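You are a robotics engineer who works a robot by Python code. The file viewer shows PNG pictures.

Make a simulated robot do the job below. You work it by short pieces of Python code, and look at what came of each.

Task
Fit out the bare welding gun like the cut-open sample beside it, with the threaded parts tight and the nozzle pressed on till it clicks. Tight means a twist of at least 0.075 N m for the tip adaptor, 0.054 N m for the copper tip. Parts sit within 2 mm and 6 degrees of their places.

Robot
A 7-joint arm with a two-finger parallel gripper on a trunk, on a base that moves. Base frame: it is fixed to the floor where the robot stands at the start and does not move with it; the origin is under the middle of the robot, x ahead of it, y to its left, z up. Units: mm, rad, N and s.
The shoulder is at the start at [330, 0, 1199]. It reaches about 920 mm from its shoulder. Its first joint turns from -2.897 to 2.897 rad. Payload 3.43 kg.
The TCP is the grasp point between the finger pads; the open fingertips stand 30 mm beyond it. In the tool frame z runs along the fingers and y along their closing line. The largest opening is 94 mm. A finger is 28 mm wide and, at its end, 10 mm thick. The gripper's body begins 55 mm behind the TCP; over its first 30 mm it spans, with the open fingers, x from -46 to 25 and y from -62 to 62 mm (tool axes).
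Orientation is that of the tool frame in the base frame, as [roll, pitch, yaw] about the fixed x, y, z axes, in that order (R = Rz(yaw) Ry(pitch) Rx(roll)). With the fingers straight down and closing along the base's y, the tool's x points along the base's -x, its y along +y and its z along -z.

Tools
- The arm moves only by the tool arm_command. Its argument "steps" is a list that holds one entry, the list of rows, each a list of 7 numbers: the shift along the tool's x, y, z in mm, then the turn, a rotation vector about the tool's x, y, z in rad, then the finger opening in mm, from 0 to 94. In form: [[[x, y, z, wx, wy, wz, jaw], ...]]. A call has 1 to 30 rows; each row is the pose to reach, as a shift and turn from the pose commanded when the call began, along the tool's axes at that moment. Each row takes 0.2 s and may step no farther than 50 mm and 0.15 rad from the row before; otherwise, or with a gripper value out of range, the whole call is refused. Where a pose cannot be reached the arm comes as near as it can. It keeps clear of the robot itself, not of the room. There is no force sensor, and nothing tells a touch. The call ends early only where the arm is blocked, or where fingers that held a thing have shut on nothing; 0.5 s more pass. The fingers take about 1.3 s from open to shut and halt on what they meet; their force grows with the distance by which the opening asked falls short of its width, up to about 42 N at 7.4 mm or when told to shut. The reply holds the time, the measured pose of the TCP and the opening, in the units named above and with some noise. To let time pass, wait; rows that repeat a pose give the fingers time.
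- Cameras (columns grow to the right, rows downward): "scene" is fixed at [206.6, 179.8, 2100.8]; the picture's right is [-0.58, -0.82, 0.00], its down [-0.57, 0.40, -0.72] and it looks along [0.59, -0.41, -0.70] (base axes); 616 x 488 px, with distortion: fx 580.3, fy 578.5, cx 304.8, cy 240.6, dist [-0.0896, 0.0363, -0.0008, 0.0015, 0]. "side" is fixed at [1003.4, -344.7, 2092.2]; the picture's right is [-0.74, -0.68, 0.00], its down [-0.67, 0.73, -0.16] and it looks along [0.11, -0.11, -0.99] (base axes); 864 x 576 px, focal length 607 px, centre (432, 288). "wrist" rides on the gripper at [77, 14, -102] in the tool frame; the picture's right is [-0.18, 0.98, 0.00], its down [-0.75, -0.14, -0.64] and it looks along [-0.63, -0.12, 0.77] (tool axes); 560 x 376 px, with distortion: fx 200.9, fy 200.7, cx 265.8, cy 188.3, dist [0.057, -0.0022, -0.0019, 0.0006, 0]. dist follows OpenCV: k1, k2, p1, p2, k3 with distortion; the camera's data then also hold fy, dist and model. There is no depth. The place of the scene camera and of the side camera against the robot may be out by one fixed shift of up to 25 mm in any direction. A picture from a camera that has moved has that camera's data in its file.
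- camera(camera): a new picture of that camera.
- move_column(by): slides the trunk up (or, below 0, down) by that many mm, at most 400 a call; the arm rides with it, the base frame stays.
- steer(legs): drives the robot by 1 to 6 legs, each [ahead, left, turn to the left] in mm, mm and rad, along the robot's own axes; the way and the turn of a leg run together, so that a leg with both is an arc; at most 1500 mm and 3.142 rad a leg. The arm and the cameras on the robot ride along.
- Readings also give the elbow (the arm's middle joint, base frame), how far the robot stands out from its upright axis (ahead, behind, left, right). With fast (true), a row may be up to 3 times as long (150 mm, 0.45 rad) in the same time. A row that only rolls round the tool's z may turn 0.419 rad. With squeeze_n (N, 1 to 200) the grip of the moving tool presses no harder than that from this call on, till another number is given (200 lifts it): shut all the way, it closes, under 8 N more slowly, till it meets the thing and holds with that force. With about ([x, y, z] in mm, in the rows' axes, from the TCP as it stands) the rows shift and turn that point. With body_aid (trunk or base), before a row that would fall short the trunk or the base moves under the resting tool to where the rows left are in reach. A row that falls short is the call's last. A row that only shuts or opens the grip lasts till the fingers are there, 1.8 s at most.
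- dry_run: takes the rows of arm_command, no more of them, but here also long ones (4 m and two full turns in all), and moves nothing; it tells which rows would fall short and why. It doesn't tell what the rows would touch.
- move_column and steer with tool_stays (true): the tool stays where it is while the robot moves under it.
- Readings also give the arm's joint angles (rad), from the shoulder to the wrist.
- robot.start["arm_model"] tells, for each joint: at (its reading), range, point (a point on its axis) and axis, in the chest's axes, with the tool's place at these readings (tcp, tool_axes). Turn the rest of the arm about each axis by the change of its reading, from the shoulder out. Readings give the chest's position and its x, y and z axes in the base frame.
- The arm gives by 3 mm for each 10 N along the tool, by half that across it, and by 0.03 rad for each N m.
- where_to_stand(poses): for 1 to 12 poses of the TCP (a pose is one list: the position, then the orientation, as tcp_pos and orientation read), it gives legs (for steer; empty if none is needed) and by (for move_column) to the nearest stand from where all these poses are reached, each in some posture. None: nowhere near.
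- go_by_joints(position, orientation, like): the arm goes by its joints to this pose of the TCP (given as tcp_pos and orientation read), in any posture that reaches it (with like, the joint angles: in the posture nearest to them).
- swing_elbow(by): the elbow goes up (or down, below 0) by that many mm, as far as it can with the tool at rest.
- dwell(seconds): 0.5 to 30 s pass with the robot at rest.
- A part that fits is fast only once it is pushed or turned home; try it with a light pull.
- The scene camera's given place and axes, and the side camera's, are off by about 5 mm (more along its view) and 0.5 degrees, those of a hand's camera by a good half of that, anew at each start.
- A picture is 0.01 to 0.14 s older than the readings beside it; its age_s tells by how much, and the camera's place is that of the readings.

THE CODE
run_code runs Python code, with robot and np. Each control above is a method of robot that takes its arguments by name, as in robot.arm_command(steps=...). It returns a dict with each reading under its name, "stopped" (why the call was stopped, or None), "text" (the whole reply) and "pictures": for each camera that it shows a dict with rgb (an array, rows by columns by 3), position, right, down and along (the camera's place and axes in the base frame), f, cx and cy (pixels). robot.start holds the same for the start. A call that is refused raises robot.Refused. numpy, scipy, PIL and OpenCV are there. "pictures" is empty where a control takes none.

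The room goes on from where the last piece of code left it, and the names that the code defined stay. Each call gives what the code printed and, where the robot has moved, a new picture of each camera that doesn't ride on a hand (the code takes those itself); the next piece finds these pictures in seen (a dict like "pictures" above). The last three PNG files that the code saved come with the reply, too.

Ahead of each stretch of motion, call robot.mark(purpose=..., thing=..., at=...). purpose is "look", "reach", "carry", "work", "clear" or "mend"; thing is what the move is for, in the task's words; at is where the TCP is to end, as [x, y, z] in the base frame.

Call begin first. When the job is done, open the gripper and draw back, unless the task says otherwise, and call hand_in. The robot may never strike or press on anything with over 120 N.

Request:
begin()

```text
The code runs in /workdir/runs/start0.
time_s: 0.0
tcp_pos: [593.3, -312.4, 1138.7]
orientation: [-3.141, 0.001, -3.141]
gripper_width: 93.8
joint angles: [1.861, 1.749, -1.215, 2.232, 1.934, -1.733, 0.433]
elbow: [260.0, -357.7, 1275.1]
trunk travel left (down, up): [-394.0, 216.0]
robot x, y, heading: [-0.9, -0.4, -0.0]
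stands out: [642.0, 450.0, 290.0, 434.0]
chest position: [329.9, 0.5, 1197.2]
chest axes: [[1.0, 0.0, -0.0001], [0.0, 1.0, 0.0001], [0.0001, -0.0001, 1.0]]
at 0 s; pictures: scene, side
```

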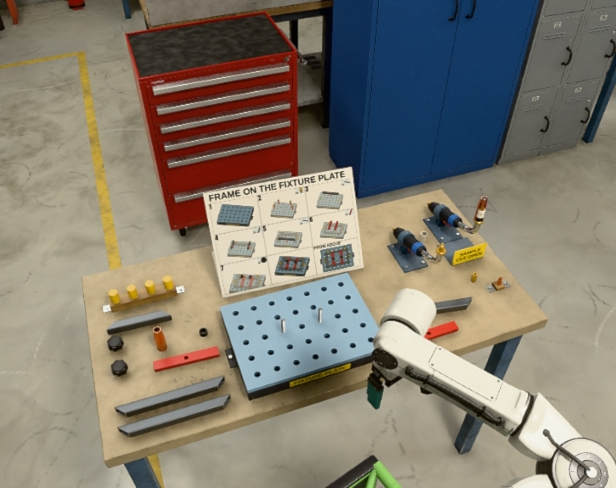

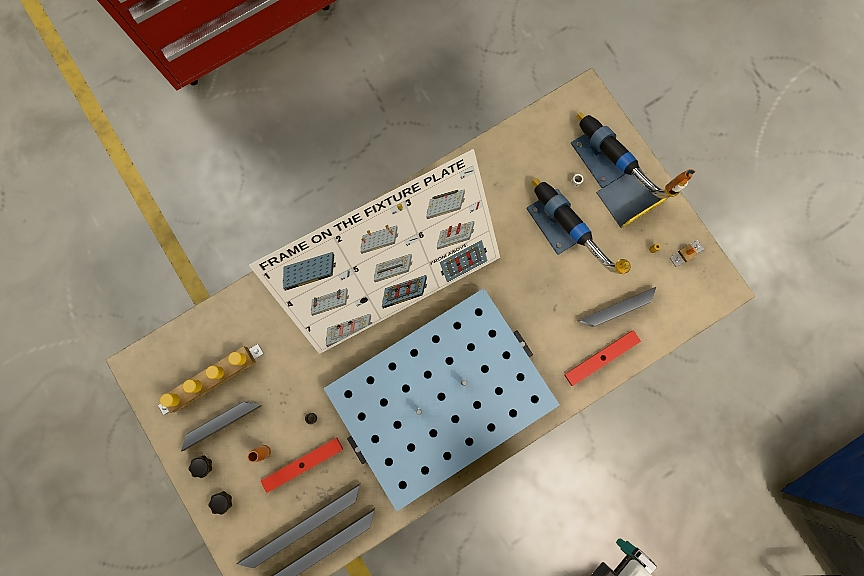

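```python
import numpy as np, cv2
from PIL import Image
s=robot.start
for k,v in s.items():
    if k not in('pictures','text'): print(k,v)
for k,p in s['pictures'].items():
    print(k,{a:(b if a!='rgb' else b.shape) for a,b in p.items()})
def crop(p,x0,y0,x1,y1,k,name):
    im=p['rgb'] if isinstance(p,dict) else p
    c=cv2.resize(np.ascontiguousarray(im[y0:y1,x0:x1]),None,fx=k,fy=k,interpolation=cv2.INTER_CUBIC)
    Image.fromarray(c).save(name)
P0=s['pictures']
crop(P0['side'],510,90,750,320,5,'a.png')
crop(P0['scene'],380,180,540,320,7,'b.png')
crop(P0['side'],140,320,380,540,5,'c.png')
```

```text
stopped None
time_s 0.0
tcp_pos [593.3, -312.4, 1138.7]
orientation [-3.141, 0.001, -3.141]
gripper_width 93.8
joint angles [1.861, 1.749, -1.215, 2.232, 1.934, -1.733, 0.433]
elbow [260.0, -357.7, 1275.1]
trunk travel left (down, up) [-394.0, 216.0]
robot x, y, heading [-0.9, -0.4, -0.0]
stands out [642.0, 450.0, 290.0, 434.0]
chest position [329.9, 0.5, 1197.2]
chest axes [[1.0, 0.0, -0.0001], [0.0, 1.0, 0.0001], [0.0001, -0.0001, 1.0]]
arm_model {'at': [1.86104, 1.74952, -1.21475, 2.23228, 1.93452, -1.73294, 0.43337], 'range': [[-2.86234, 2.86234], [-1.15192, 2.16421], [-2.56563, 2.56563], [0.03491, 2.56563], [-2.86234, 2.86234], [-2.00713, 2.00713], [-3.00197, 3.00197]], 'point': [[-0.1, 0.1, 100.3], [-0.1, 0.1, 0.3], [-31.5, -104.8, 20.0], [-70.3, -357.5, 79.1], [36.8, -346.6, 109.3], [264.3, -312.6, 145.4], [264.3, -312.6, 75.4]], 'axis': [[0.0001, -0.0001, -1.0], [-0.9582, 0.2862, -0.0001], [-0.2816, -0.9429, 0.1779], [-0.2864, 0.2595, 0.9223], [0.8956, 0.4145, 0.1615], [0.42, -0.9075, 0.0], [0.0, 0.0, -1.0]], 'slides': [False, False, False, False, False, False, False], 'tcp': [264.3, -312.6, -59.6], 'tool_axes': [[-1.0, 0.0, 0.0], [0.0, 1.0, 0.0], [0.0, 0.0, -1.0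]]}
scene {'position': array([ 206.6,  179.8, 2100.8]), 'right': array([-0.5761, -0.8174,  0.    ]), 'down': array([-0.5683,  0.4006, -0.7187]), 'along': array([ 0.5875, -0.4141, -0.6953]), 'f': 580.3, 'cx': 304.8, 'cy': 240.6, 'fy': 578.5, 'dist': array([-0.0896,  0.0363, -0.0008,  0.0015,  0.    ]), 'model': 'radial', 'age_s': 0.024, 'rgb': (488, 616, 3)}
wrist {'position': array([ 516.1, -298.4, 1240.4]), 'right': array([ 0.1839,  0.9829, -0.0018]), 'down': array([ 0.7528, -0.1397,  0.6432]), 'along': array([ 0.6319, -0.1196, -0.7658]), 'f': 200.9, 'cx': 265.8, 'cy': 188.3, 'fy': 200.7, 'dist': array([ 0.057 , -0.0022, -0.0019,  0.0006,  0.    ]), 'model': 'radial', 'age_s': 0.018, 'rgb': (376, 560, 3)}
side {'position': array([1003.4, -344.7, 2092.2]), 'right': array([-0.7358, -0.6772,  0.    ]), 'down': array([-0.669 ,  0.7268, -0.1552]), 'along': array([ 0.1051, -0.1142, -0.9879]), 'f': 606.8, 'cx': 432.0, 'cy': 288.0, 'age_s': 0.042, 'rgb': (576, 864, 3)}
at 0 s; pictures: a.png, b.png, c.png
```

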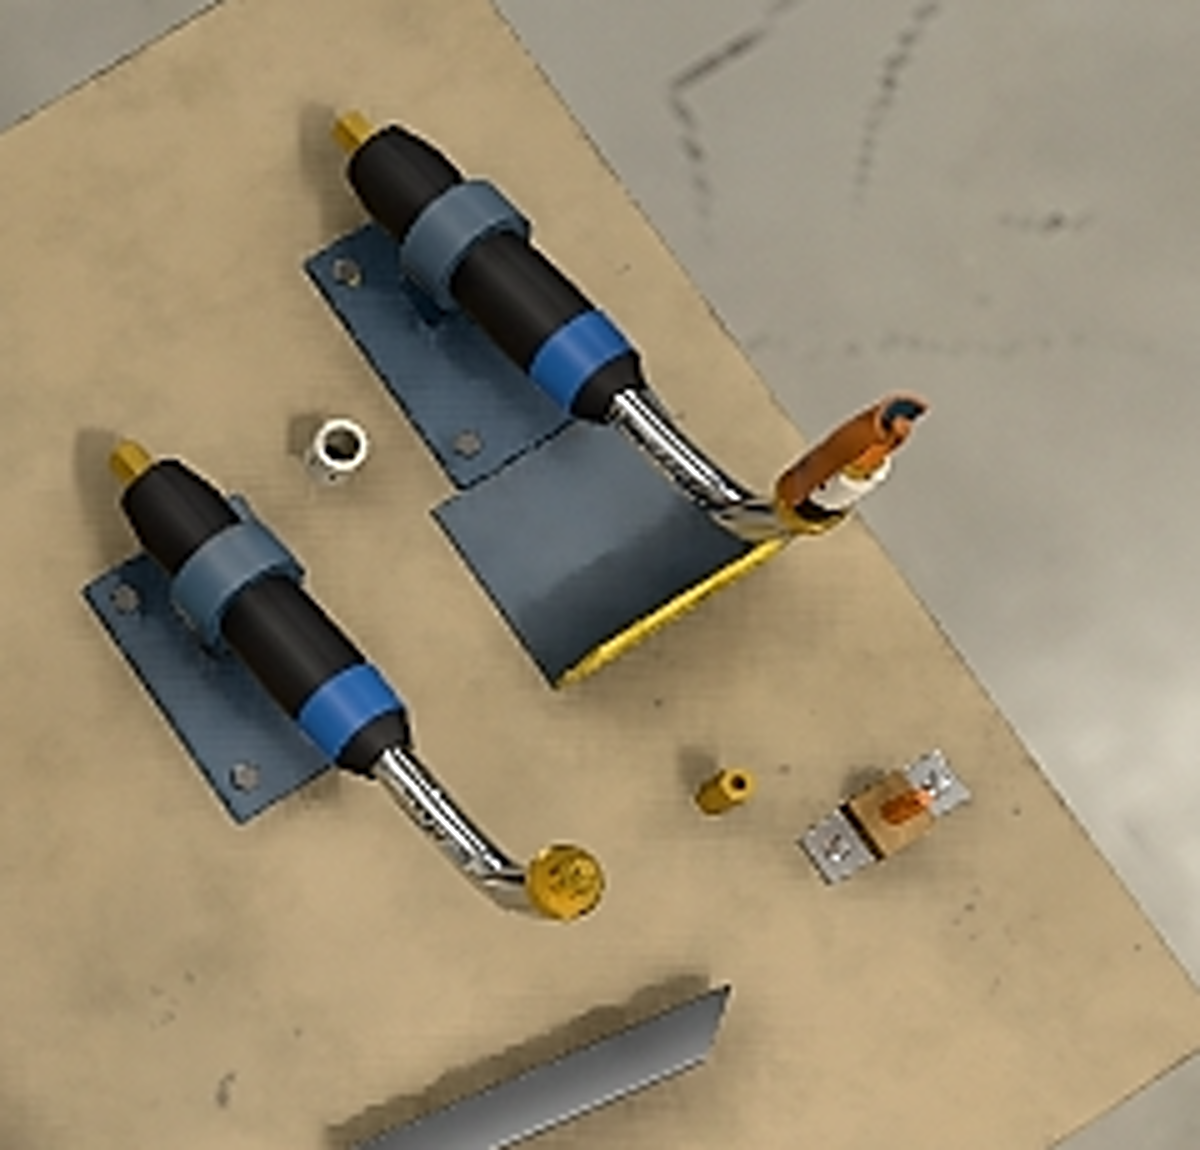

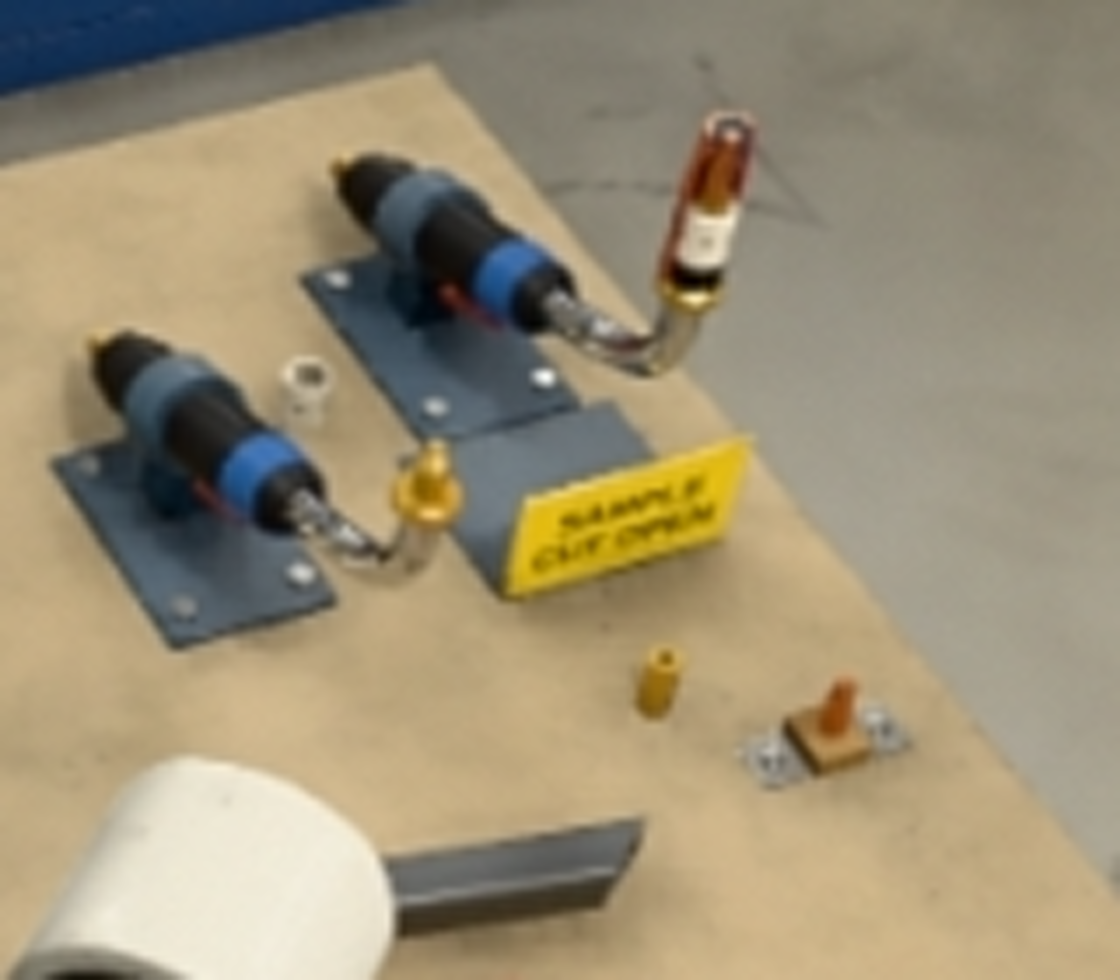

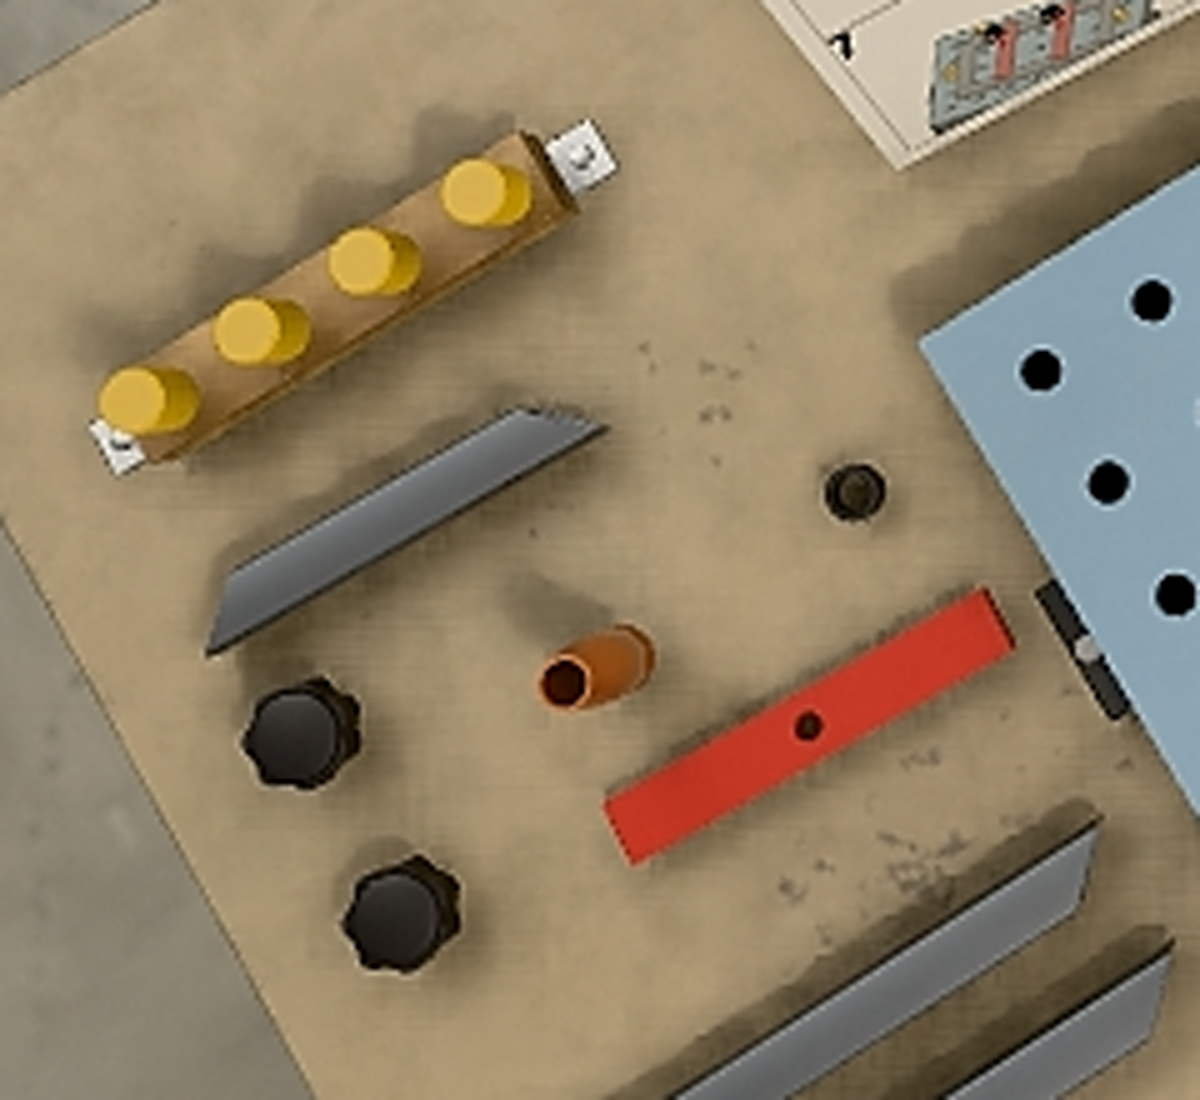

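```python
import time
def avgpic(cam,n=8):
    acc=None
    for i in range(n):
        r=robot.camera(camera=cam); p=r['pictures'][cam]
        acc=p['rgb'].astype(np.float32) if acc is None else acc+p['rgb']
    q=dict(p); q['rgbf']=acc/n; q['rgb']=np.clip(acc/n+.5,0,255).astype(np.uint8); q['r']={k:v for k,v in r.items() if k!='pictures'}
    return q
t=time.time()
S0=avgpic('side',10); C0=avgpic('scene',10); W0=avgpic('wrist',4)
print(time.time()-t, W0['r'])
crop(S0,600,155,710,285,9,'a.png')
crop(C0,425,188,515,298,10,'b.png')
crop(W0,0,0,560,376,2,'c.png')
```

```text
11.696450471878052 {'stopped': None, 'text': 'taken', 'taken': ''}
at 0 s; pictures: a.png, b.png, c.png
```

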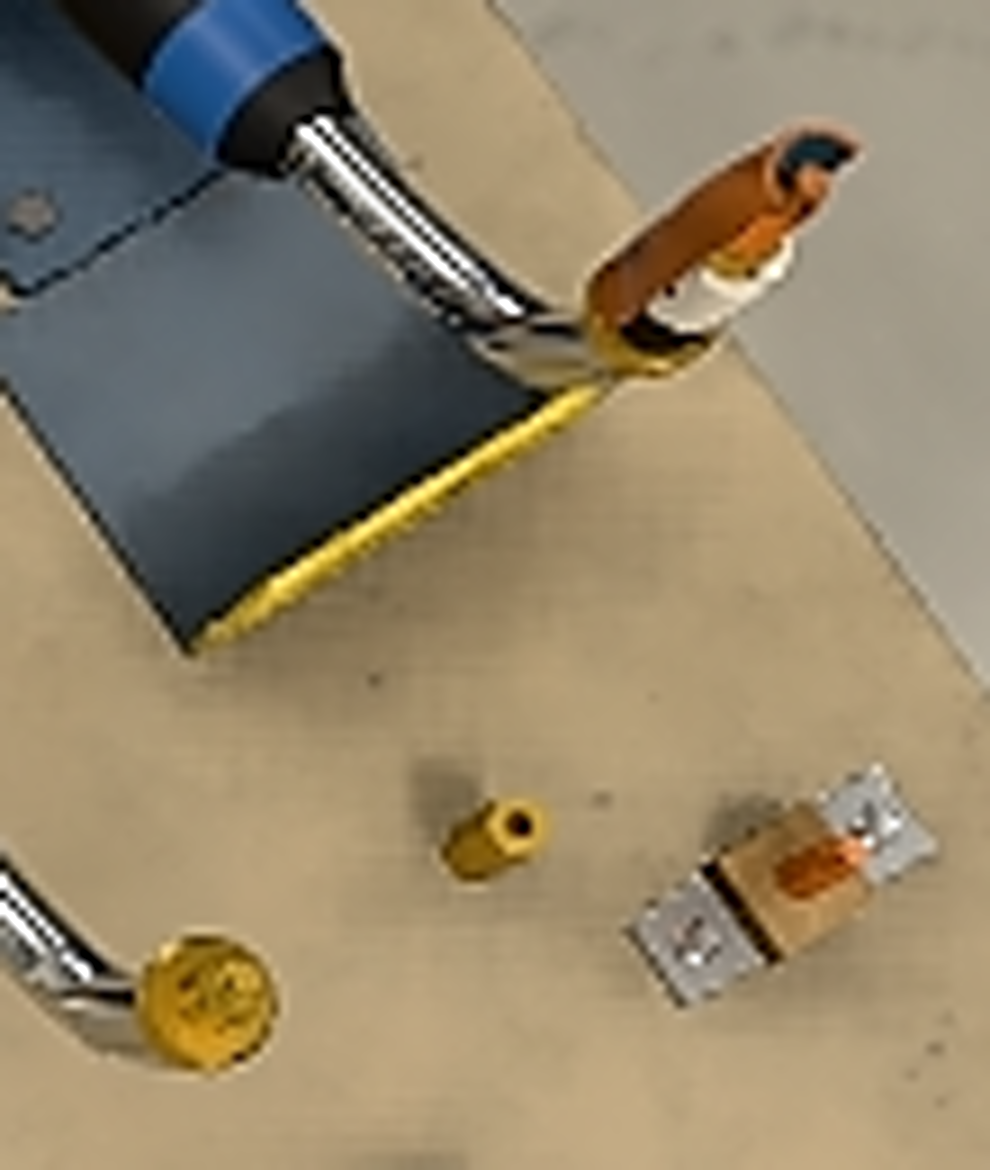

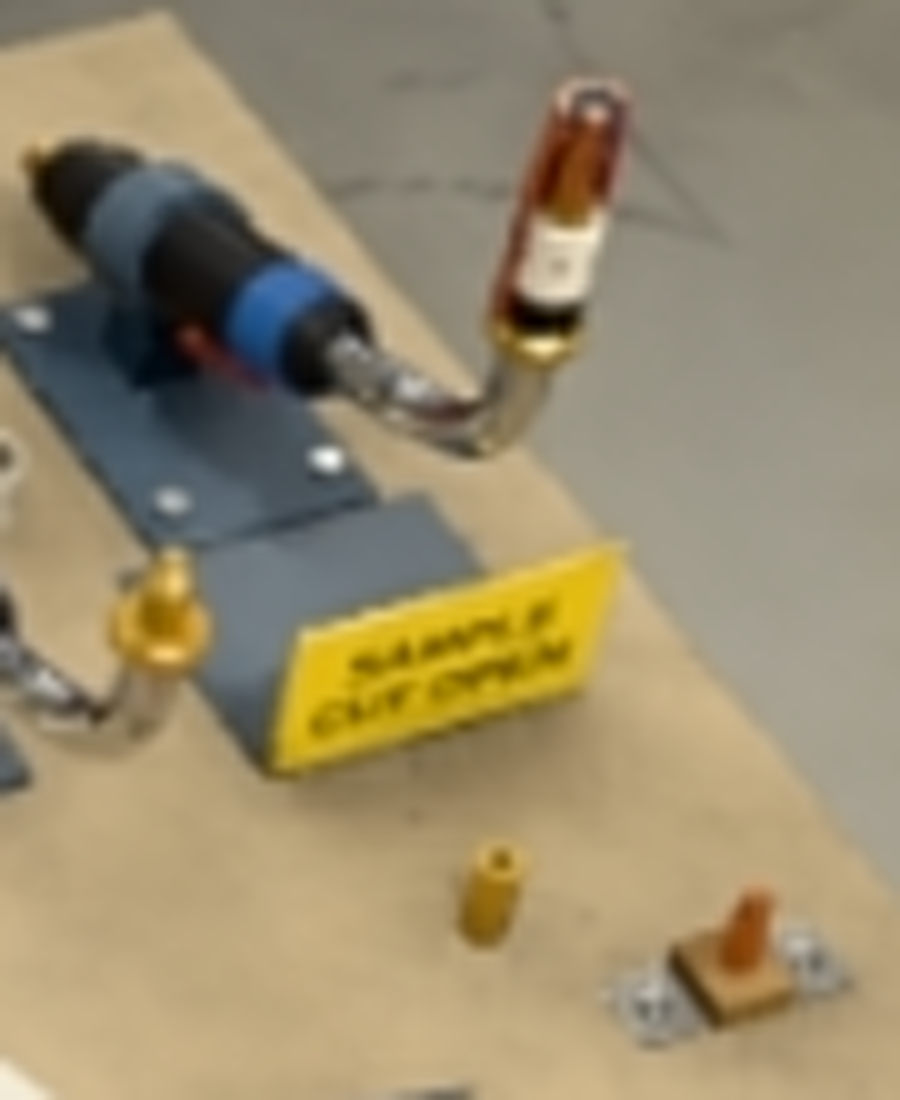

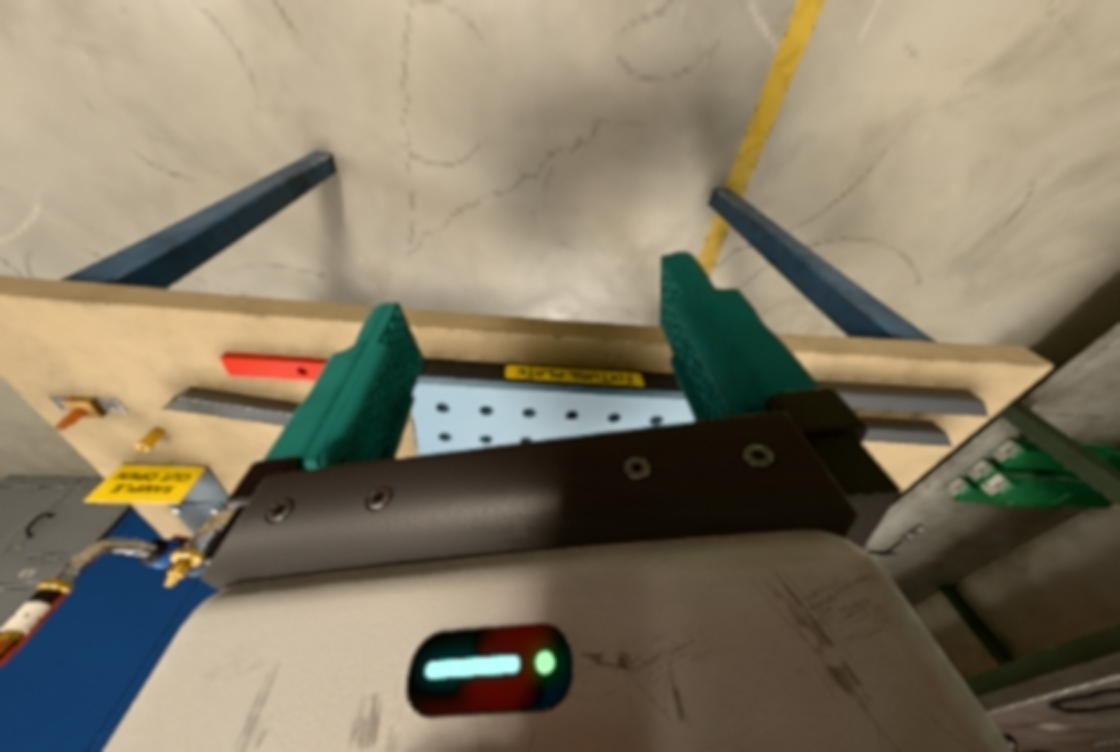

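```python
from scipy.spatial.transform import Rotation as Rot
from scipy.optimize import least_squares
np.set_printoptions(precision=3,suppress=True,linewidth=150)
def camR(p):
    M=np.array([p['right'],p['down'],p['along']],float); U,_,Vt=np.linalg.svd(M); return U@Vt
def Kd(p):
    return np.array([[p['f'],0,p['cx']],[0,p.get('fy',p['f']),p['cy']],[0,0,1.]]), np.array(p.get('dist',np.zeros(5)),float)
def proj(p,X):
    X=np.atleast_2d(np.array(X,float)); K,d=Kd(p)
    c=(X-p['position'])@camR(p).T
    x=c[:,0]/c[:,2]; y=c[:,1]/c[:,2]; r2=x*x+y*y
    k=1+d[0]*r2+d[1]*r2*r2+d[4]*r2**3
    xd=x*k+2*d[2]*x*y+d[3]*(r2+2*x*x); yd=y*k+d[2]*(r2+2*y*y)+2*d[3]*x*y
    return np.stack([K[0,0]*xd+K[0,2],K[1,1]*yd+K[1,2]],1)
def ray(p,uv):
    K,d=Kd(p)
    n=cv2.undistortPointsIter(np.array([[uv]],float),K,d,None,None,(3,100,1e-10))[0,0]
    v=camR(p).T@np.array([n[0],n[1],1]); return v/np.linalg.norm(v)
def tri(obs):
    A=np.zeros((3,3));b=np.zeros(3)
    for p,uv in obs:
        v=ray(p,uv);M=np.eye(3)-np.outer(v,v);A+=M;b+=M@p['position']
    X=np.linalg.solve(A,b)
    return X,[np.round(proj(p,X)[0]-uv,2) for p,uv in obs]
def onz(p,uv,z):
    v=ray(p,uv); return p['position']+v*(z-p['position'][2])/v[2]
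def unc(x,y,x0,y0,k): return np.array([x0+(x+.5)/k-.5,y0+(y+.5)/k-.5])
a=lambda x,y:unc(x,y,600,155,9); b=lambda x,y:unc(x,y,425,188,10)
pts={'adaptor top':(a(519,824),b(501,859)),'tip top':(a(851,853),b(758,897)),'stud top':(a(228,990),b(174,558)),'collar':(a(208,1002),b(160,625)),
'sample tip':(a(815,182),b(595,110)),'sample collar':(a(650,315),b(538,322)),'sign bl':(a(190,655),b(272,773)),'sign tr':(a(610,380),b(625,543))}
a2=lambda x,y:unc(x,y,510,90,5); b2=lambda x,y:unc(x,y,380,180,7)
pts.update({'diff top':(a2(341,445),b2(308,375)),'plate c1':(a2(82,592),b2(52,462)),'plate c2':(a2(238,824),b2(175,649)),'plate2 c1':(a2(304,264),b2(299,277)),
'table far r':((592,68),b2(432,64)),'table near r':((753,297),(547,320)),'table far l':((107,361),(83,276)),'ring':((310.7,418),(203,331)),'nozzle top':((252.5,456),(157,329))})
for k,(u,v) in pts.items(): print(k,*tri([(S0,u),(C0,v)]))
crop(C0,135,310,225,370,12,'a.png'); crop(S0,235,400,330,475,11,'b.png'); crop(W0,0,180,150,340,7,'c.png')
```

```text
adaptor top [ 849.095 -866.808  875.163] [array([ 2.31, -0.68]), array([-1.58,  0.46])]
tip top [ 790.779 -908.449  884.35 ] [array([ 2.28, -0.66]), array([-1.53,  0.49])]
stud top [ 889.349 -734.055 1039.125] [array([ 3.72, -1.03]), array([-2.44,  0.63])]
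collar [ 889.1   -737.144 1013.292] [array([ 2.57, -0.72]), array([-1.71,  0.44])]
sample tip [ 914.247 -910.969 1090.797] [array([ 2.76, -0.95]), array([-1.62,  0.61])]
sample collar [ 914.076 -910.042 1013.258] [array([ 3.03, -0.99]), array([-1.88,  0.64])]
sign bl [ 927.71  -858.096  848.946] [array([ 2.72, -0.81]), array([-1.88,  0.49])]
sign tr [ 898.991 -951.416  912.184] [array([ 6.44, -1.98]), array([-4.18,  1.29])]
diff top [1063.299 -868.629  869.671] [array([ 2.22, -0.71]), array([-1.5 ,  0.36])]
plate c1 [1102.404 -754.235  849.194] [array([ 2.56, -0.74]), array([-1.79,  0.31])]
plate c2 [ 988.075 -723.451  847.767] [array([ 2.64, -0.73]), array([-1.89,  0.35])]
plate2 c1 [1128.858 -928.988  848.647] [array([ 2.3 , -0.78]), array([-1.53,  0.38])]
table far r [ 1206.414 -1092.759   847.69 ] [array([ 2.22, -0.89]), array([-1.4 ,  0.44])]
table near r [ 627.751 -934.338  836.602] [array([ 2.3 , -0.58]), array([-1.57,  0.52])]
table far l [1512.824   62.396  859.252] [array([ 2.78, -0.46]), array([-1.68, -0.51])]
ring [1132.365 -134.757  857.656] [array([ 2.33, -0.56]), array([-1.74, -0.19])]
nozzle top [1156.172  -23.741  924.408] [array([ 2.89, -0.73]), array([-2.07, -0.36])]
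at 0 s; pictures: a.png, b.png, c.png
```

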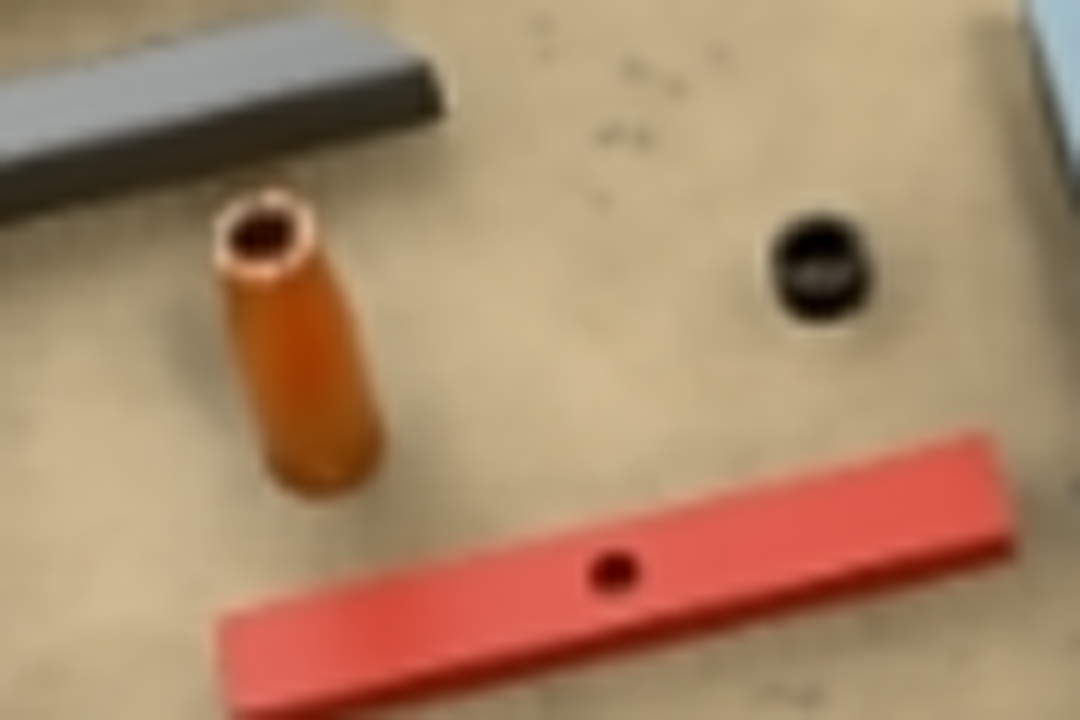

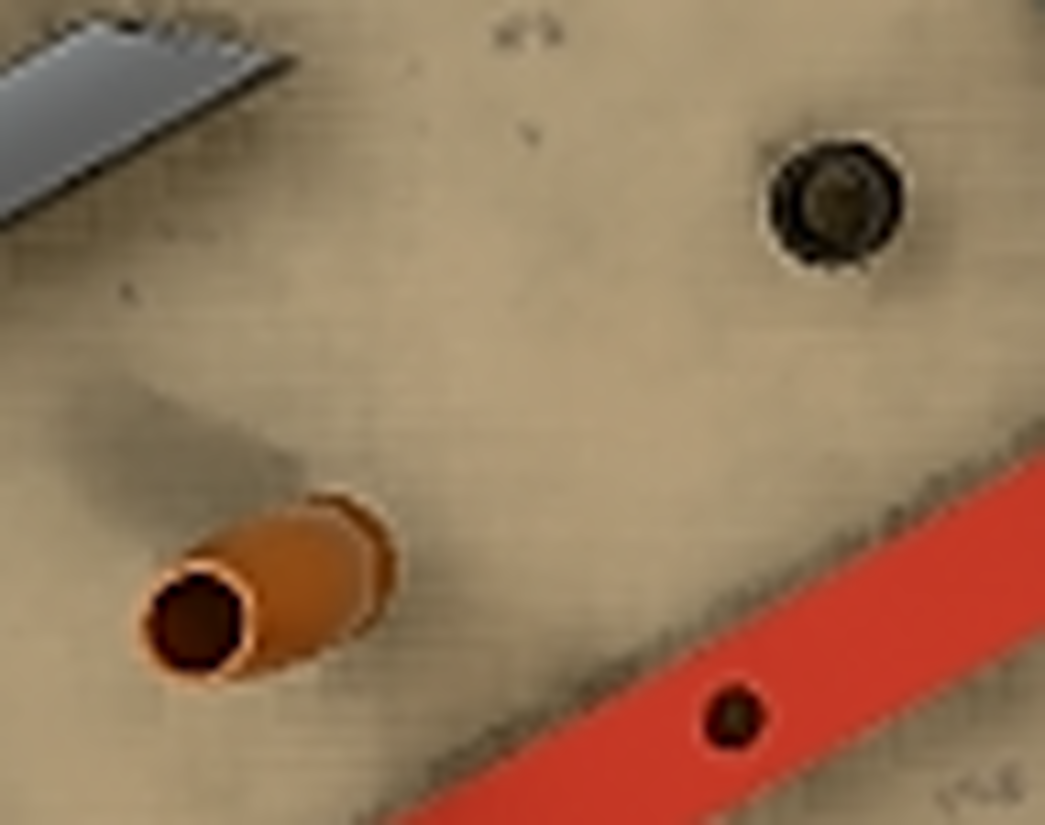

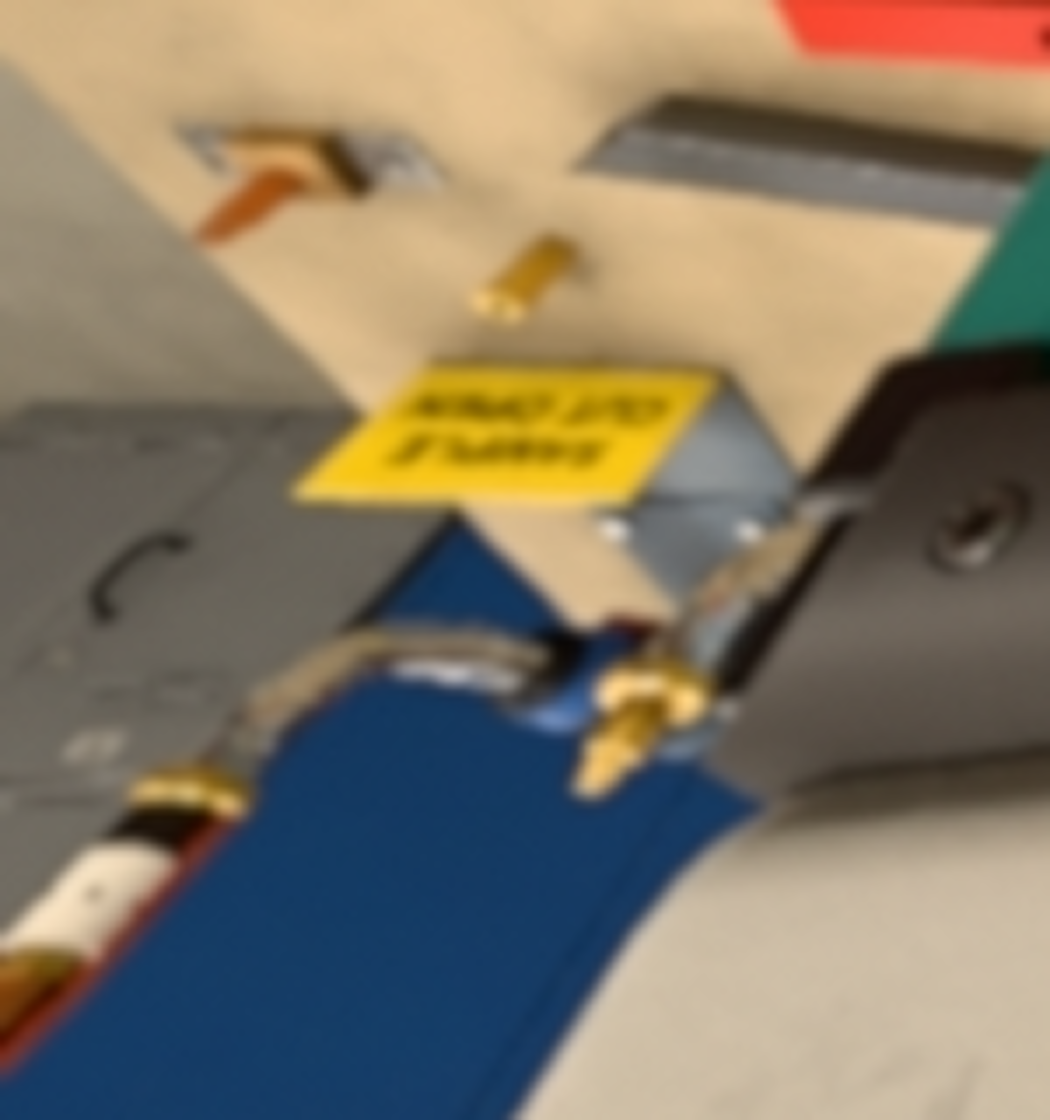

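```python
for i in range(5):
    p=robot.camera(camera='wrist')['pictures']['wrist']; print(p['position'],np.round(p['right'],4).tolist(),np.round(p['along'],4).tolist(),p['age_s'])
print([m for m in dir(robot) if not m.startswith('_')])
AM=s['arm_model']
def fk(q,chest=np.zeros(3),Rc=np.eye(3),allp=False):
    T=np.eye(4); pts=[]
    for i in range(7):
        ax=np.array(AM['axis'][i]);ax=ax/np.linalg.norm(ax);pt=np.array(AM['point'][i])
        pts.append(chest+Rc@(T[:3,:3]@pt+T[:3,3]))
        R=Rot.from_rotvec(ax*(q[i]-AM['at'][i])).as_matrix()
        A=np.eye(4);A[:3,:3]=R;A[:3,3]=pt-R@pt;T=T@A
    p=chest+Rc@(T[:3,:3]@np.array(AM['tcp'])+T[:3,3]); R=Rc@T[:3,:3]@np.array(AM['tool_axes']).T
    return (p,R,np.array(pts)) if allp else (p,R)
print(fk(np.zeros(7),allp=True))
pi=np.pi
poses=[[1132,-135,880,pi,0,pi],[1156,-24,920,pi,0,pi],[889,-730,1050,pi,0,pi],[889,-720,1200,pi,0,pi],[849,-867,890,pi,0,pi],[791,-908,900,pi,0,pi],[1063,-869,885,pi,0,pi],[1063,-869,1150,pi,0,pi]]
r=robot.where_to_stand(poses=poses); print(r['text'])
```

```text
[ 516.1 -298.4 1240.4] [0.1839, 0.9829, -0.0018] [0.6319, -0.1196, -0.7658] 0.018
[ 516.1 -298.4 1240.4] [0.1839, 0.9829, -0.0018] [0.6319, -0.1196, -0.7658] 0.018
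[ 516.1 -298.4 1240.4] [0.1839, 0.9829, -0.0018] [0.6319, -0.1196, -0.7658] 0.018
[ 516.1 -298.4 1240.4] [0.1839, 0.9829, -0.0018] [0.6319, -0.1196, -0.7658] 0.018
[ 516.1 -298.4 1240.4] [0.1839, 0.9829, -0.0018] [0.6319, -0.1196, -0.7658] 0.018
['Refused', 'start']
(array([  -0.128,  -64.784, -904.652]), array([[-1.,  0.,  0.],
       [ 0.,  1., -0.],
       [-0., -0., -1.]]), array([[  -0.1  ,    0.1  ,  100.3  ],
       [  -0.097,    0.078,    0.3  ],
       [  -0.173,    0.001, -110.957],
       [  37.37 ,   -0.054, -370.66 ],
       [  -0.163,   -0.065, -475.982],
       [  -0.151,  -64.773, -699.652],
       [  -0.143,  -64.777, -769.652]]))
legs: [[450.0, -450.0, 0.0]]
by: 0.0
at 0 s; pictures: scene, side
```

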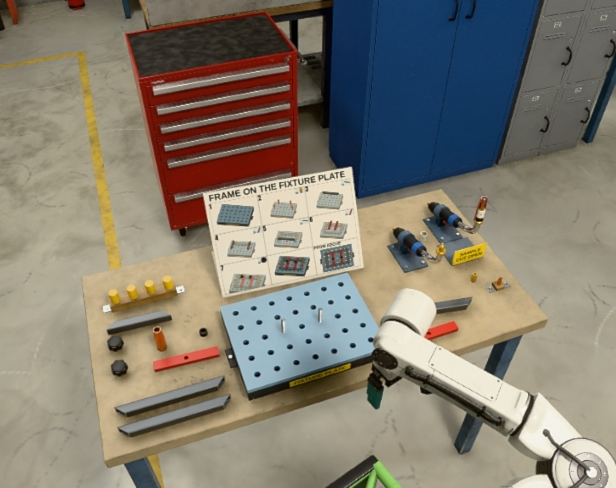

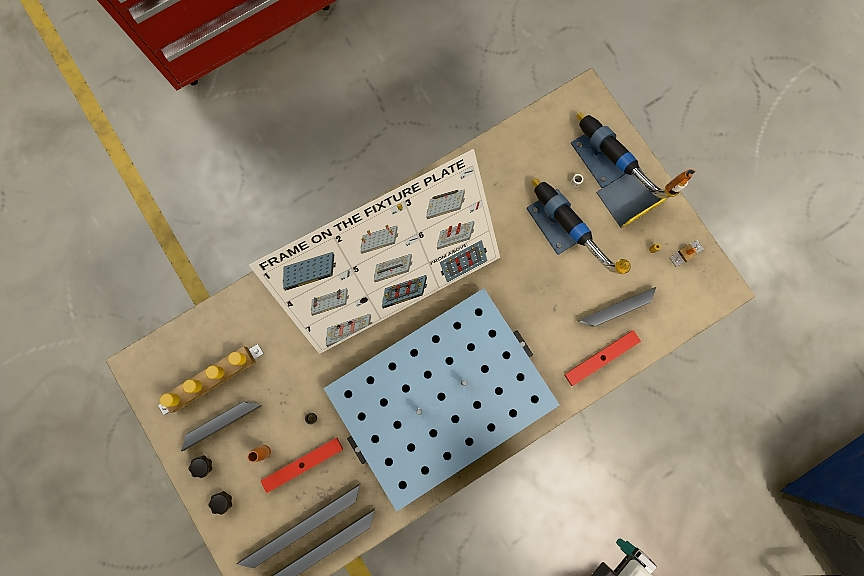

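```python
LOG=[]
def show(r):
    global last
    last={k:v for k,v in r.items() if k!='pictures'}; LOG.append(last)
    print('t',r.get('time_s'),'stop',r.get('stopped'),'tcp',r.get('tcp_pos'),r.get('orientation'),'w',r.get('gripper_width'),'q',r.get('joint angles'),'elb',r.get('elbow'),'chest',r.get('chest position'))
robot.mark(purpose='reach',thing='black insulator ring (drive up to the bench)',at=[913,-712,1139])
r=robot.steer(legs=[[320,-400,0]]); show(r); print(r['text'])
W1=avgpic('wrist',6); print({k:v for k,v in W1.items() if k not in('rgb','rgbf')})
crop(W1,0,0,560,376,2.5,'a.png')
```

```text
t 3.0 stop None tcp [912.8, -721.6, 1138.7] [3.141, -0.002, 3.131] w 93.8 q [1.861, 1.749, -1.215, 2.232, 1.936, -1.733, 0.433] elb [575.0, -765.8, 1277.1] chest [650.3, -407.4, 1199.4]
time_s: 3.0
tcp_pos: [912.8, -721.6, 1138.7]
orientation: [3.141, -0.002, 3.131]
gripper_width: 93.8
joint angles: [1.861, 1.749, -1.215, 2.232, 1.936, -1.733, 0.433]
elbow: [575.0, -765.8, 1277.1]
trunk travel left (down, up): [-394.0, 216.0]
robot x, y, heading: [318.6, -401.2, -0.011]
stands out: [642.0, 450.0, 319.0, 434.0]
chest position: [650.3, -407.4, 1199.4]
chest axes: [[1.0, -0.0097, 0.0], [0.0097, 1.0, -0.0001], [0.0, 0.0001, 1.0]]
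{'position': array([ 834.5, -705.8, 1240.2]), 'right': array([0.193, 0.981, 0.002]), 'down': array([ 0.752, -0.149,  0.642]), 'along': array([ 0.63 , -0.123, -0.767]), 'f': 200.9, 'cx': 265.8, 'cy': 188.3, 'fy': 200.7, 'dist': array([ 0.057, -0.002, -0.002,  0.001,  0.   ]), 'model': 'radial', 'age_s': 0.018, 'r': {'stopped': None, 'text': 'taken', 'taken': ''}}
at 3 s; pictures: scene, side, a.png
```

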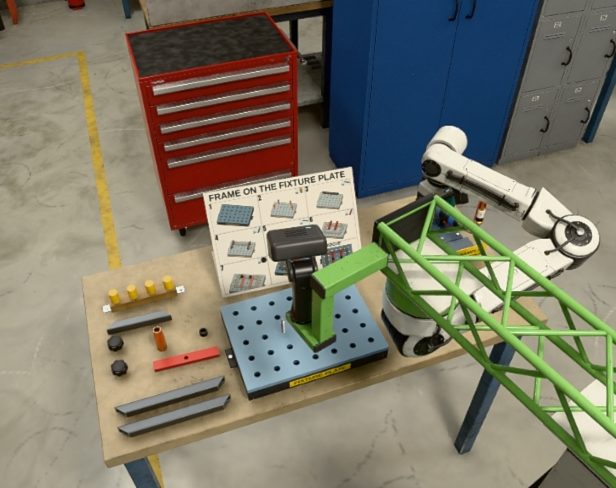

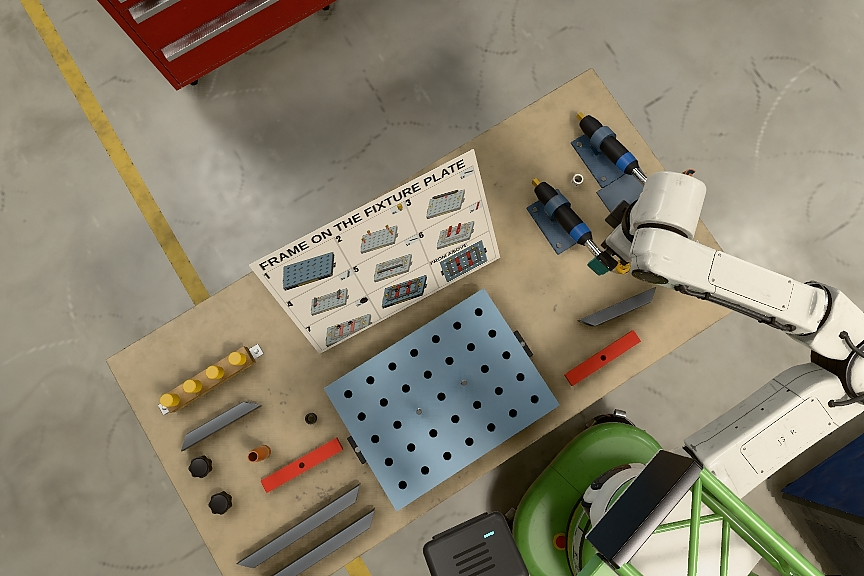

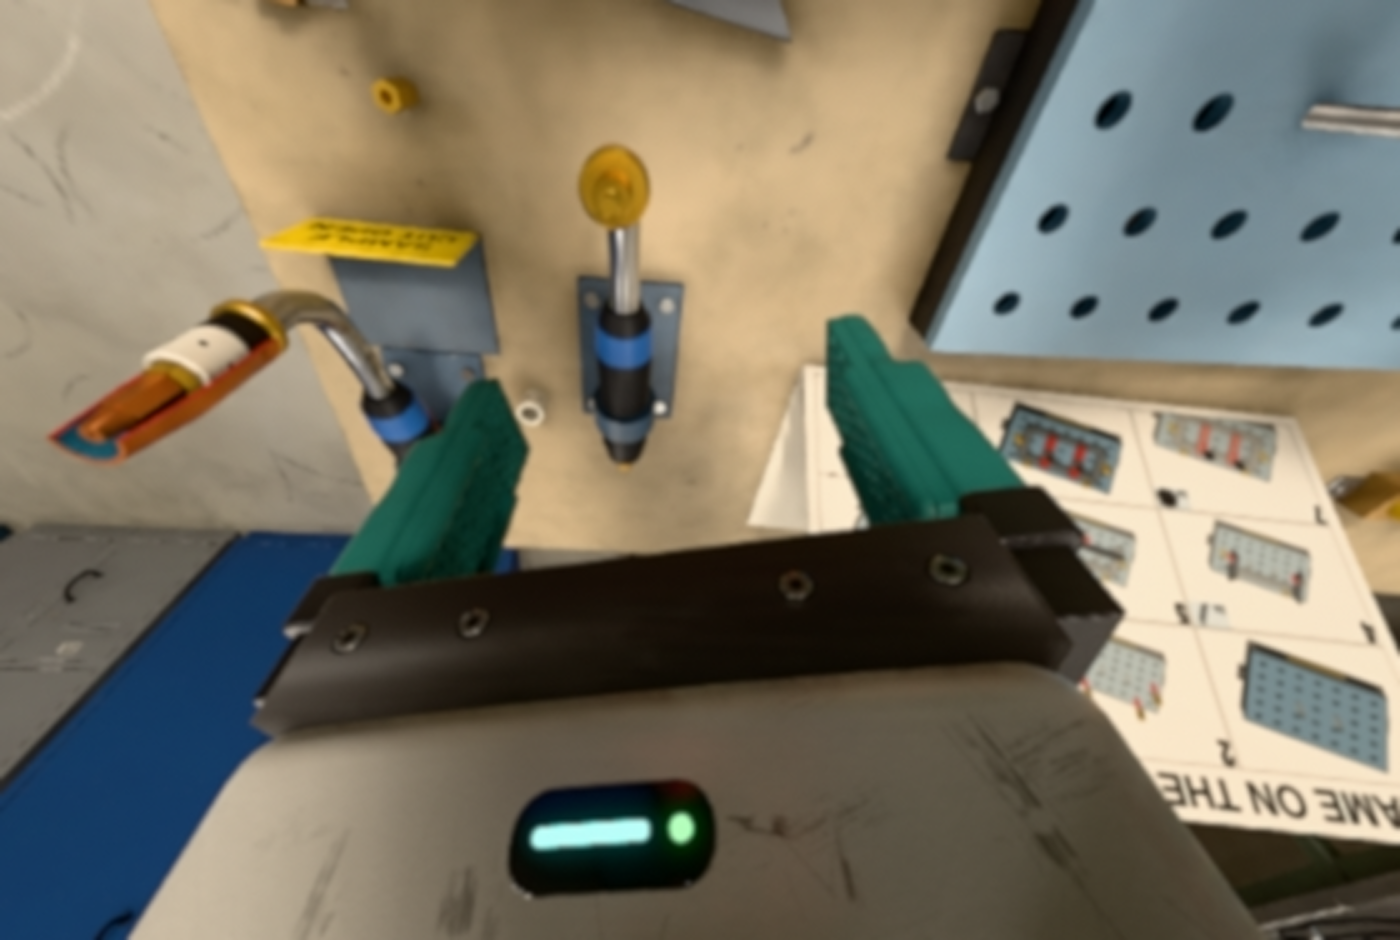

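```python
S1=seen['side'];C1=seen['scene']
crop(W1,10,105,140,195,10,'a.png'); crop(W1,135,15,285,115,9,'b.png'); crop(S1,570,150,730,310,7,'c.png')
for i in range(3):
    p=robot.camera(camera='wrist')['pictures']['wrist']; print(p['position'],p['right'].tolist(),p['age_s'])
```

```text
[ 834.5 -705.8 1240.2] [0.1931, 0.9812, 0.0015] 0.018
[ 834.5 -705.8 1240.2] [0.1931, 0.9812, 0.0015] 0.018
[ 834.5 -705.8 1240.2] [0.1931, 0.9812, 0.0015] 0.018
at 3 s; pictures: a.png, b.png, c.png
```

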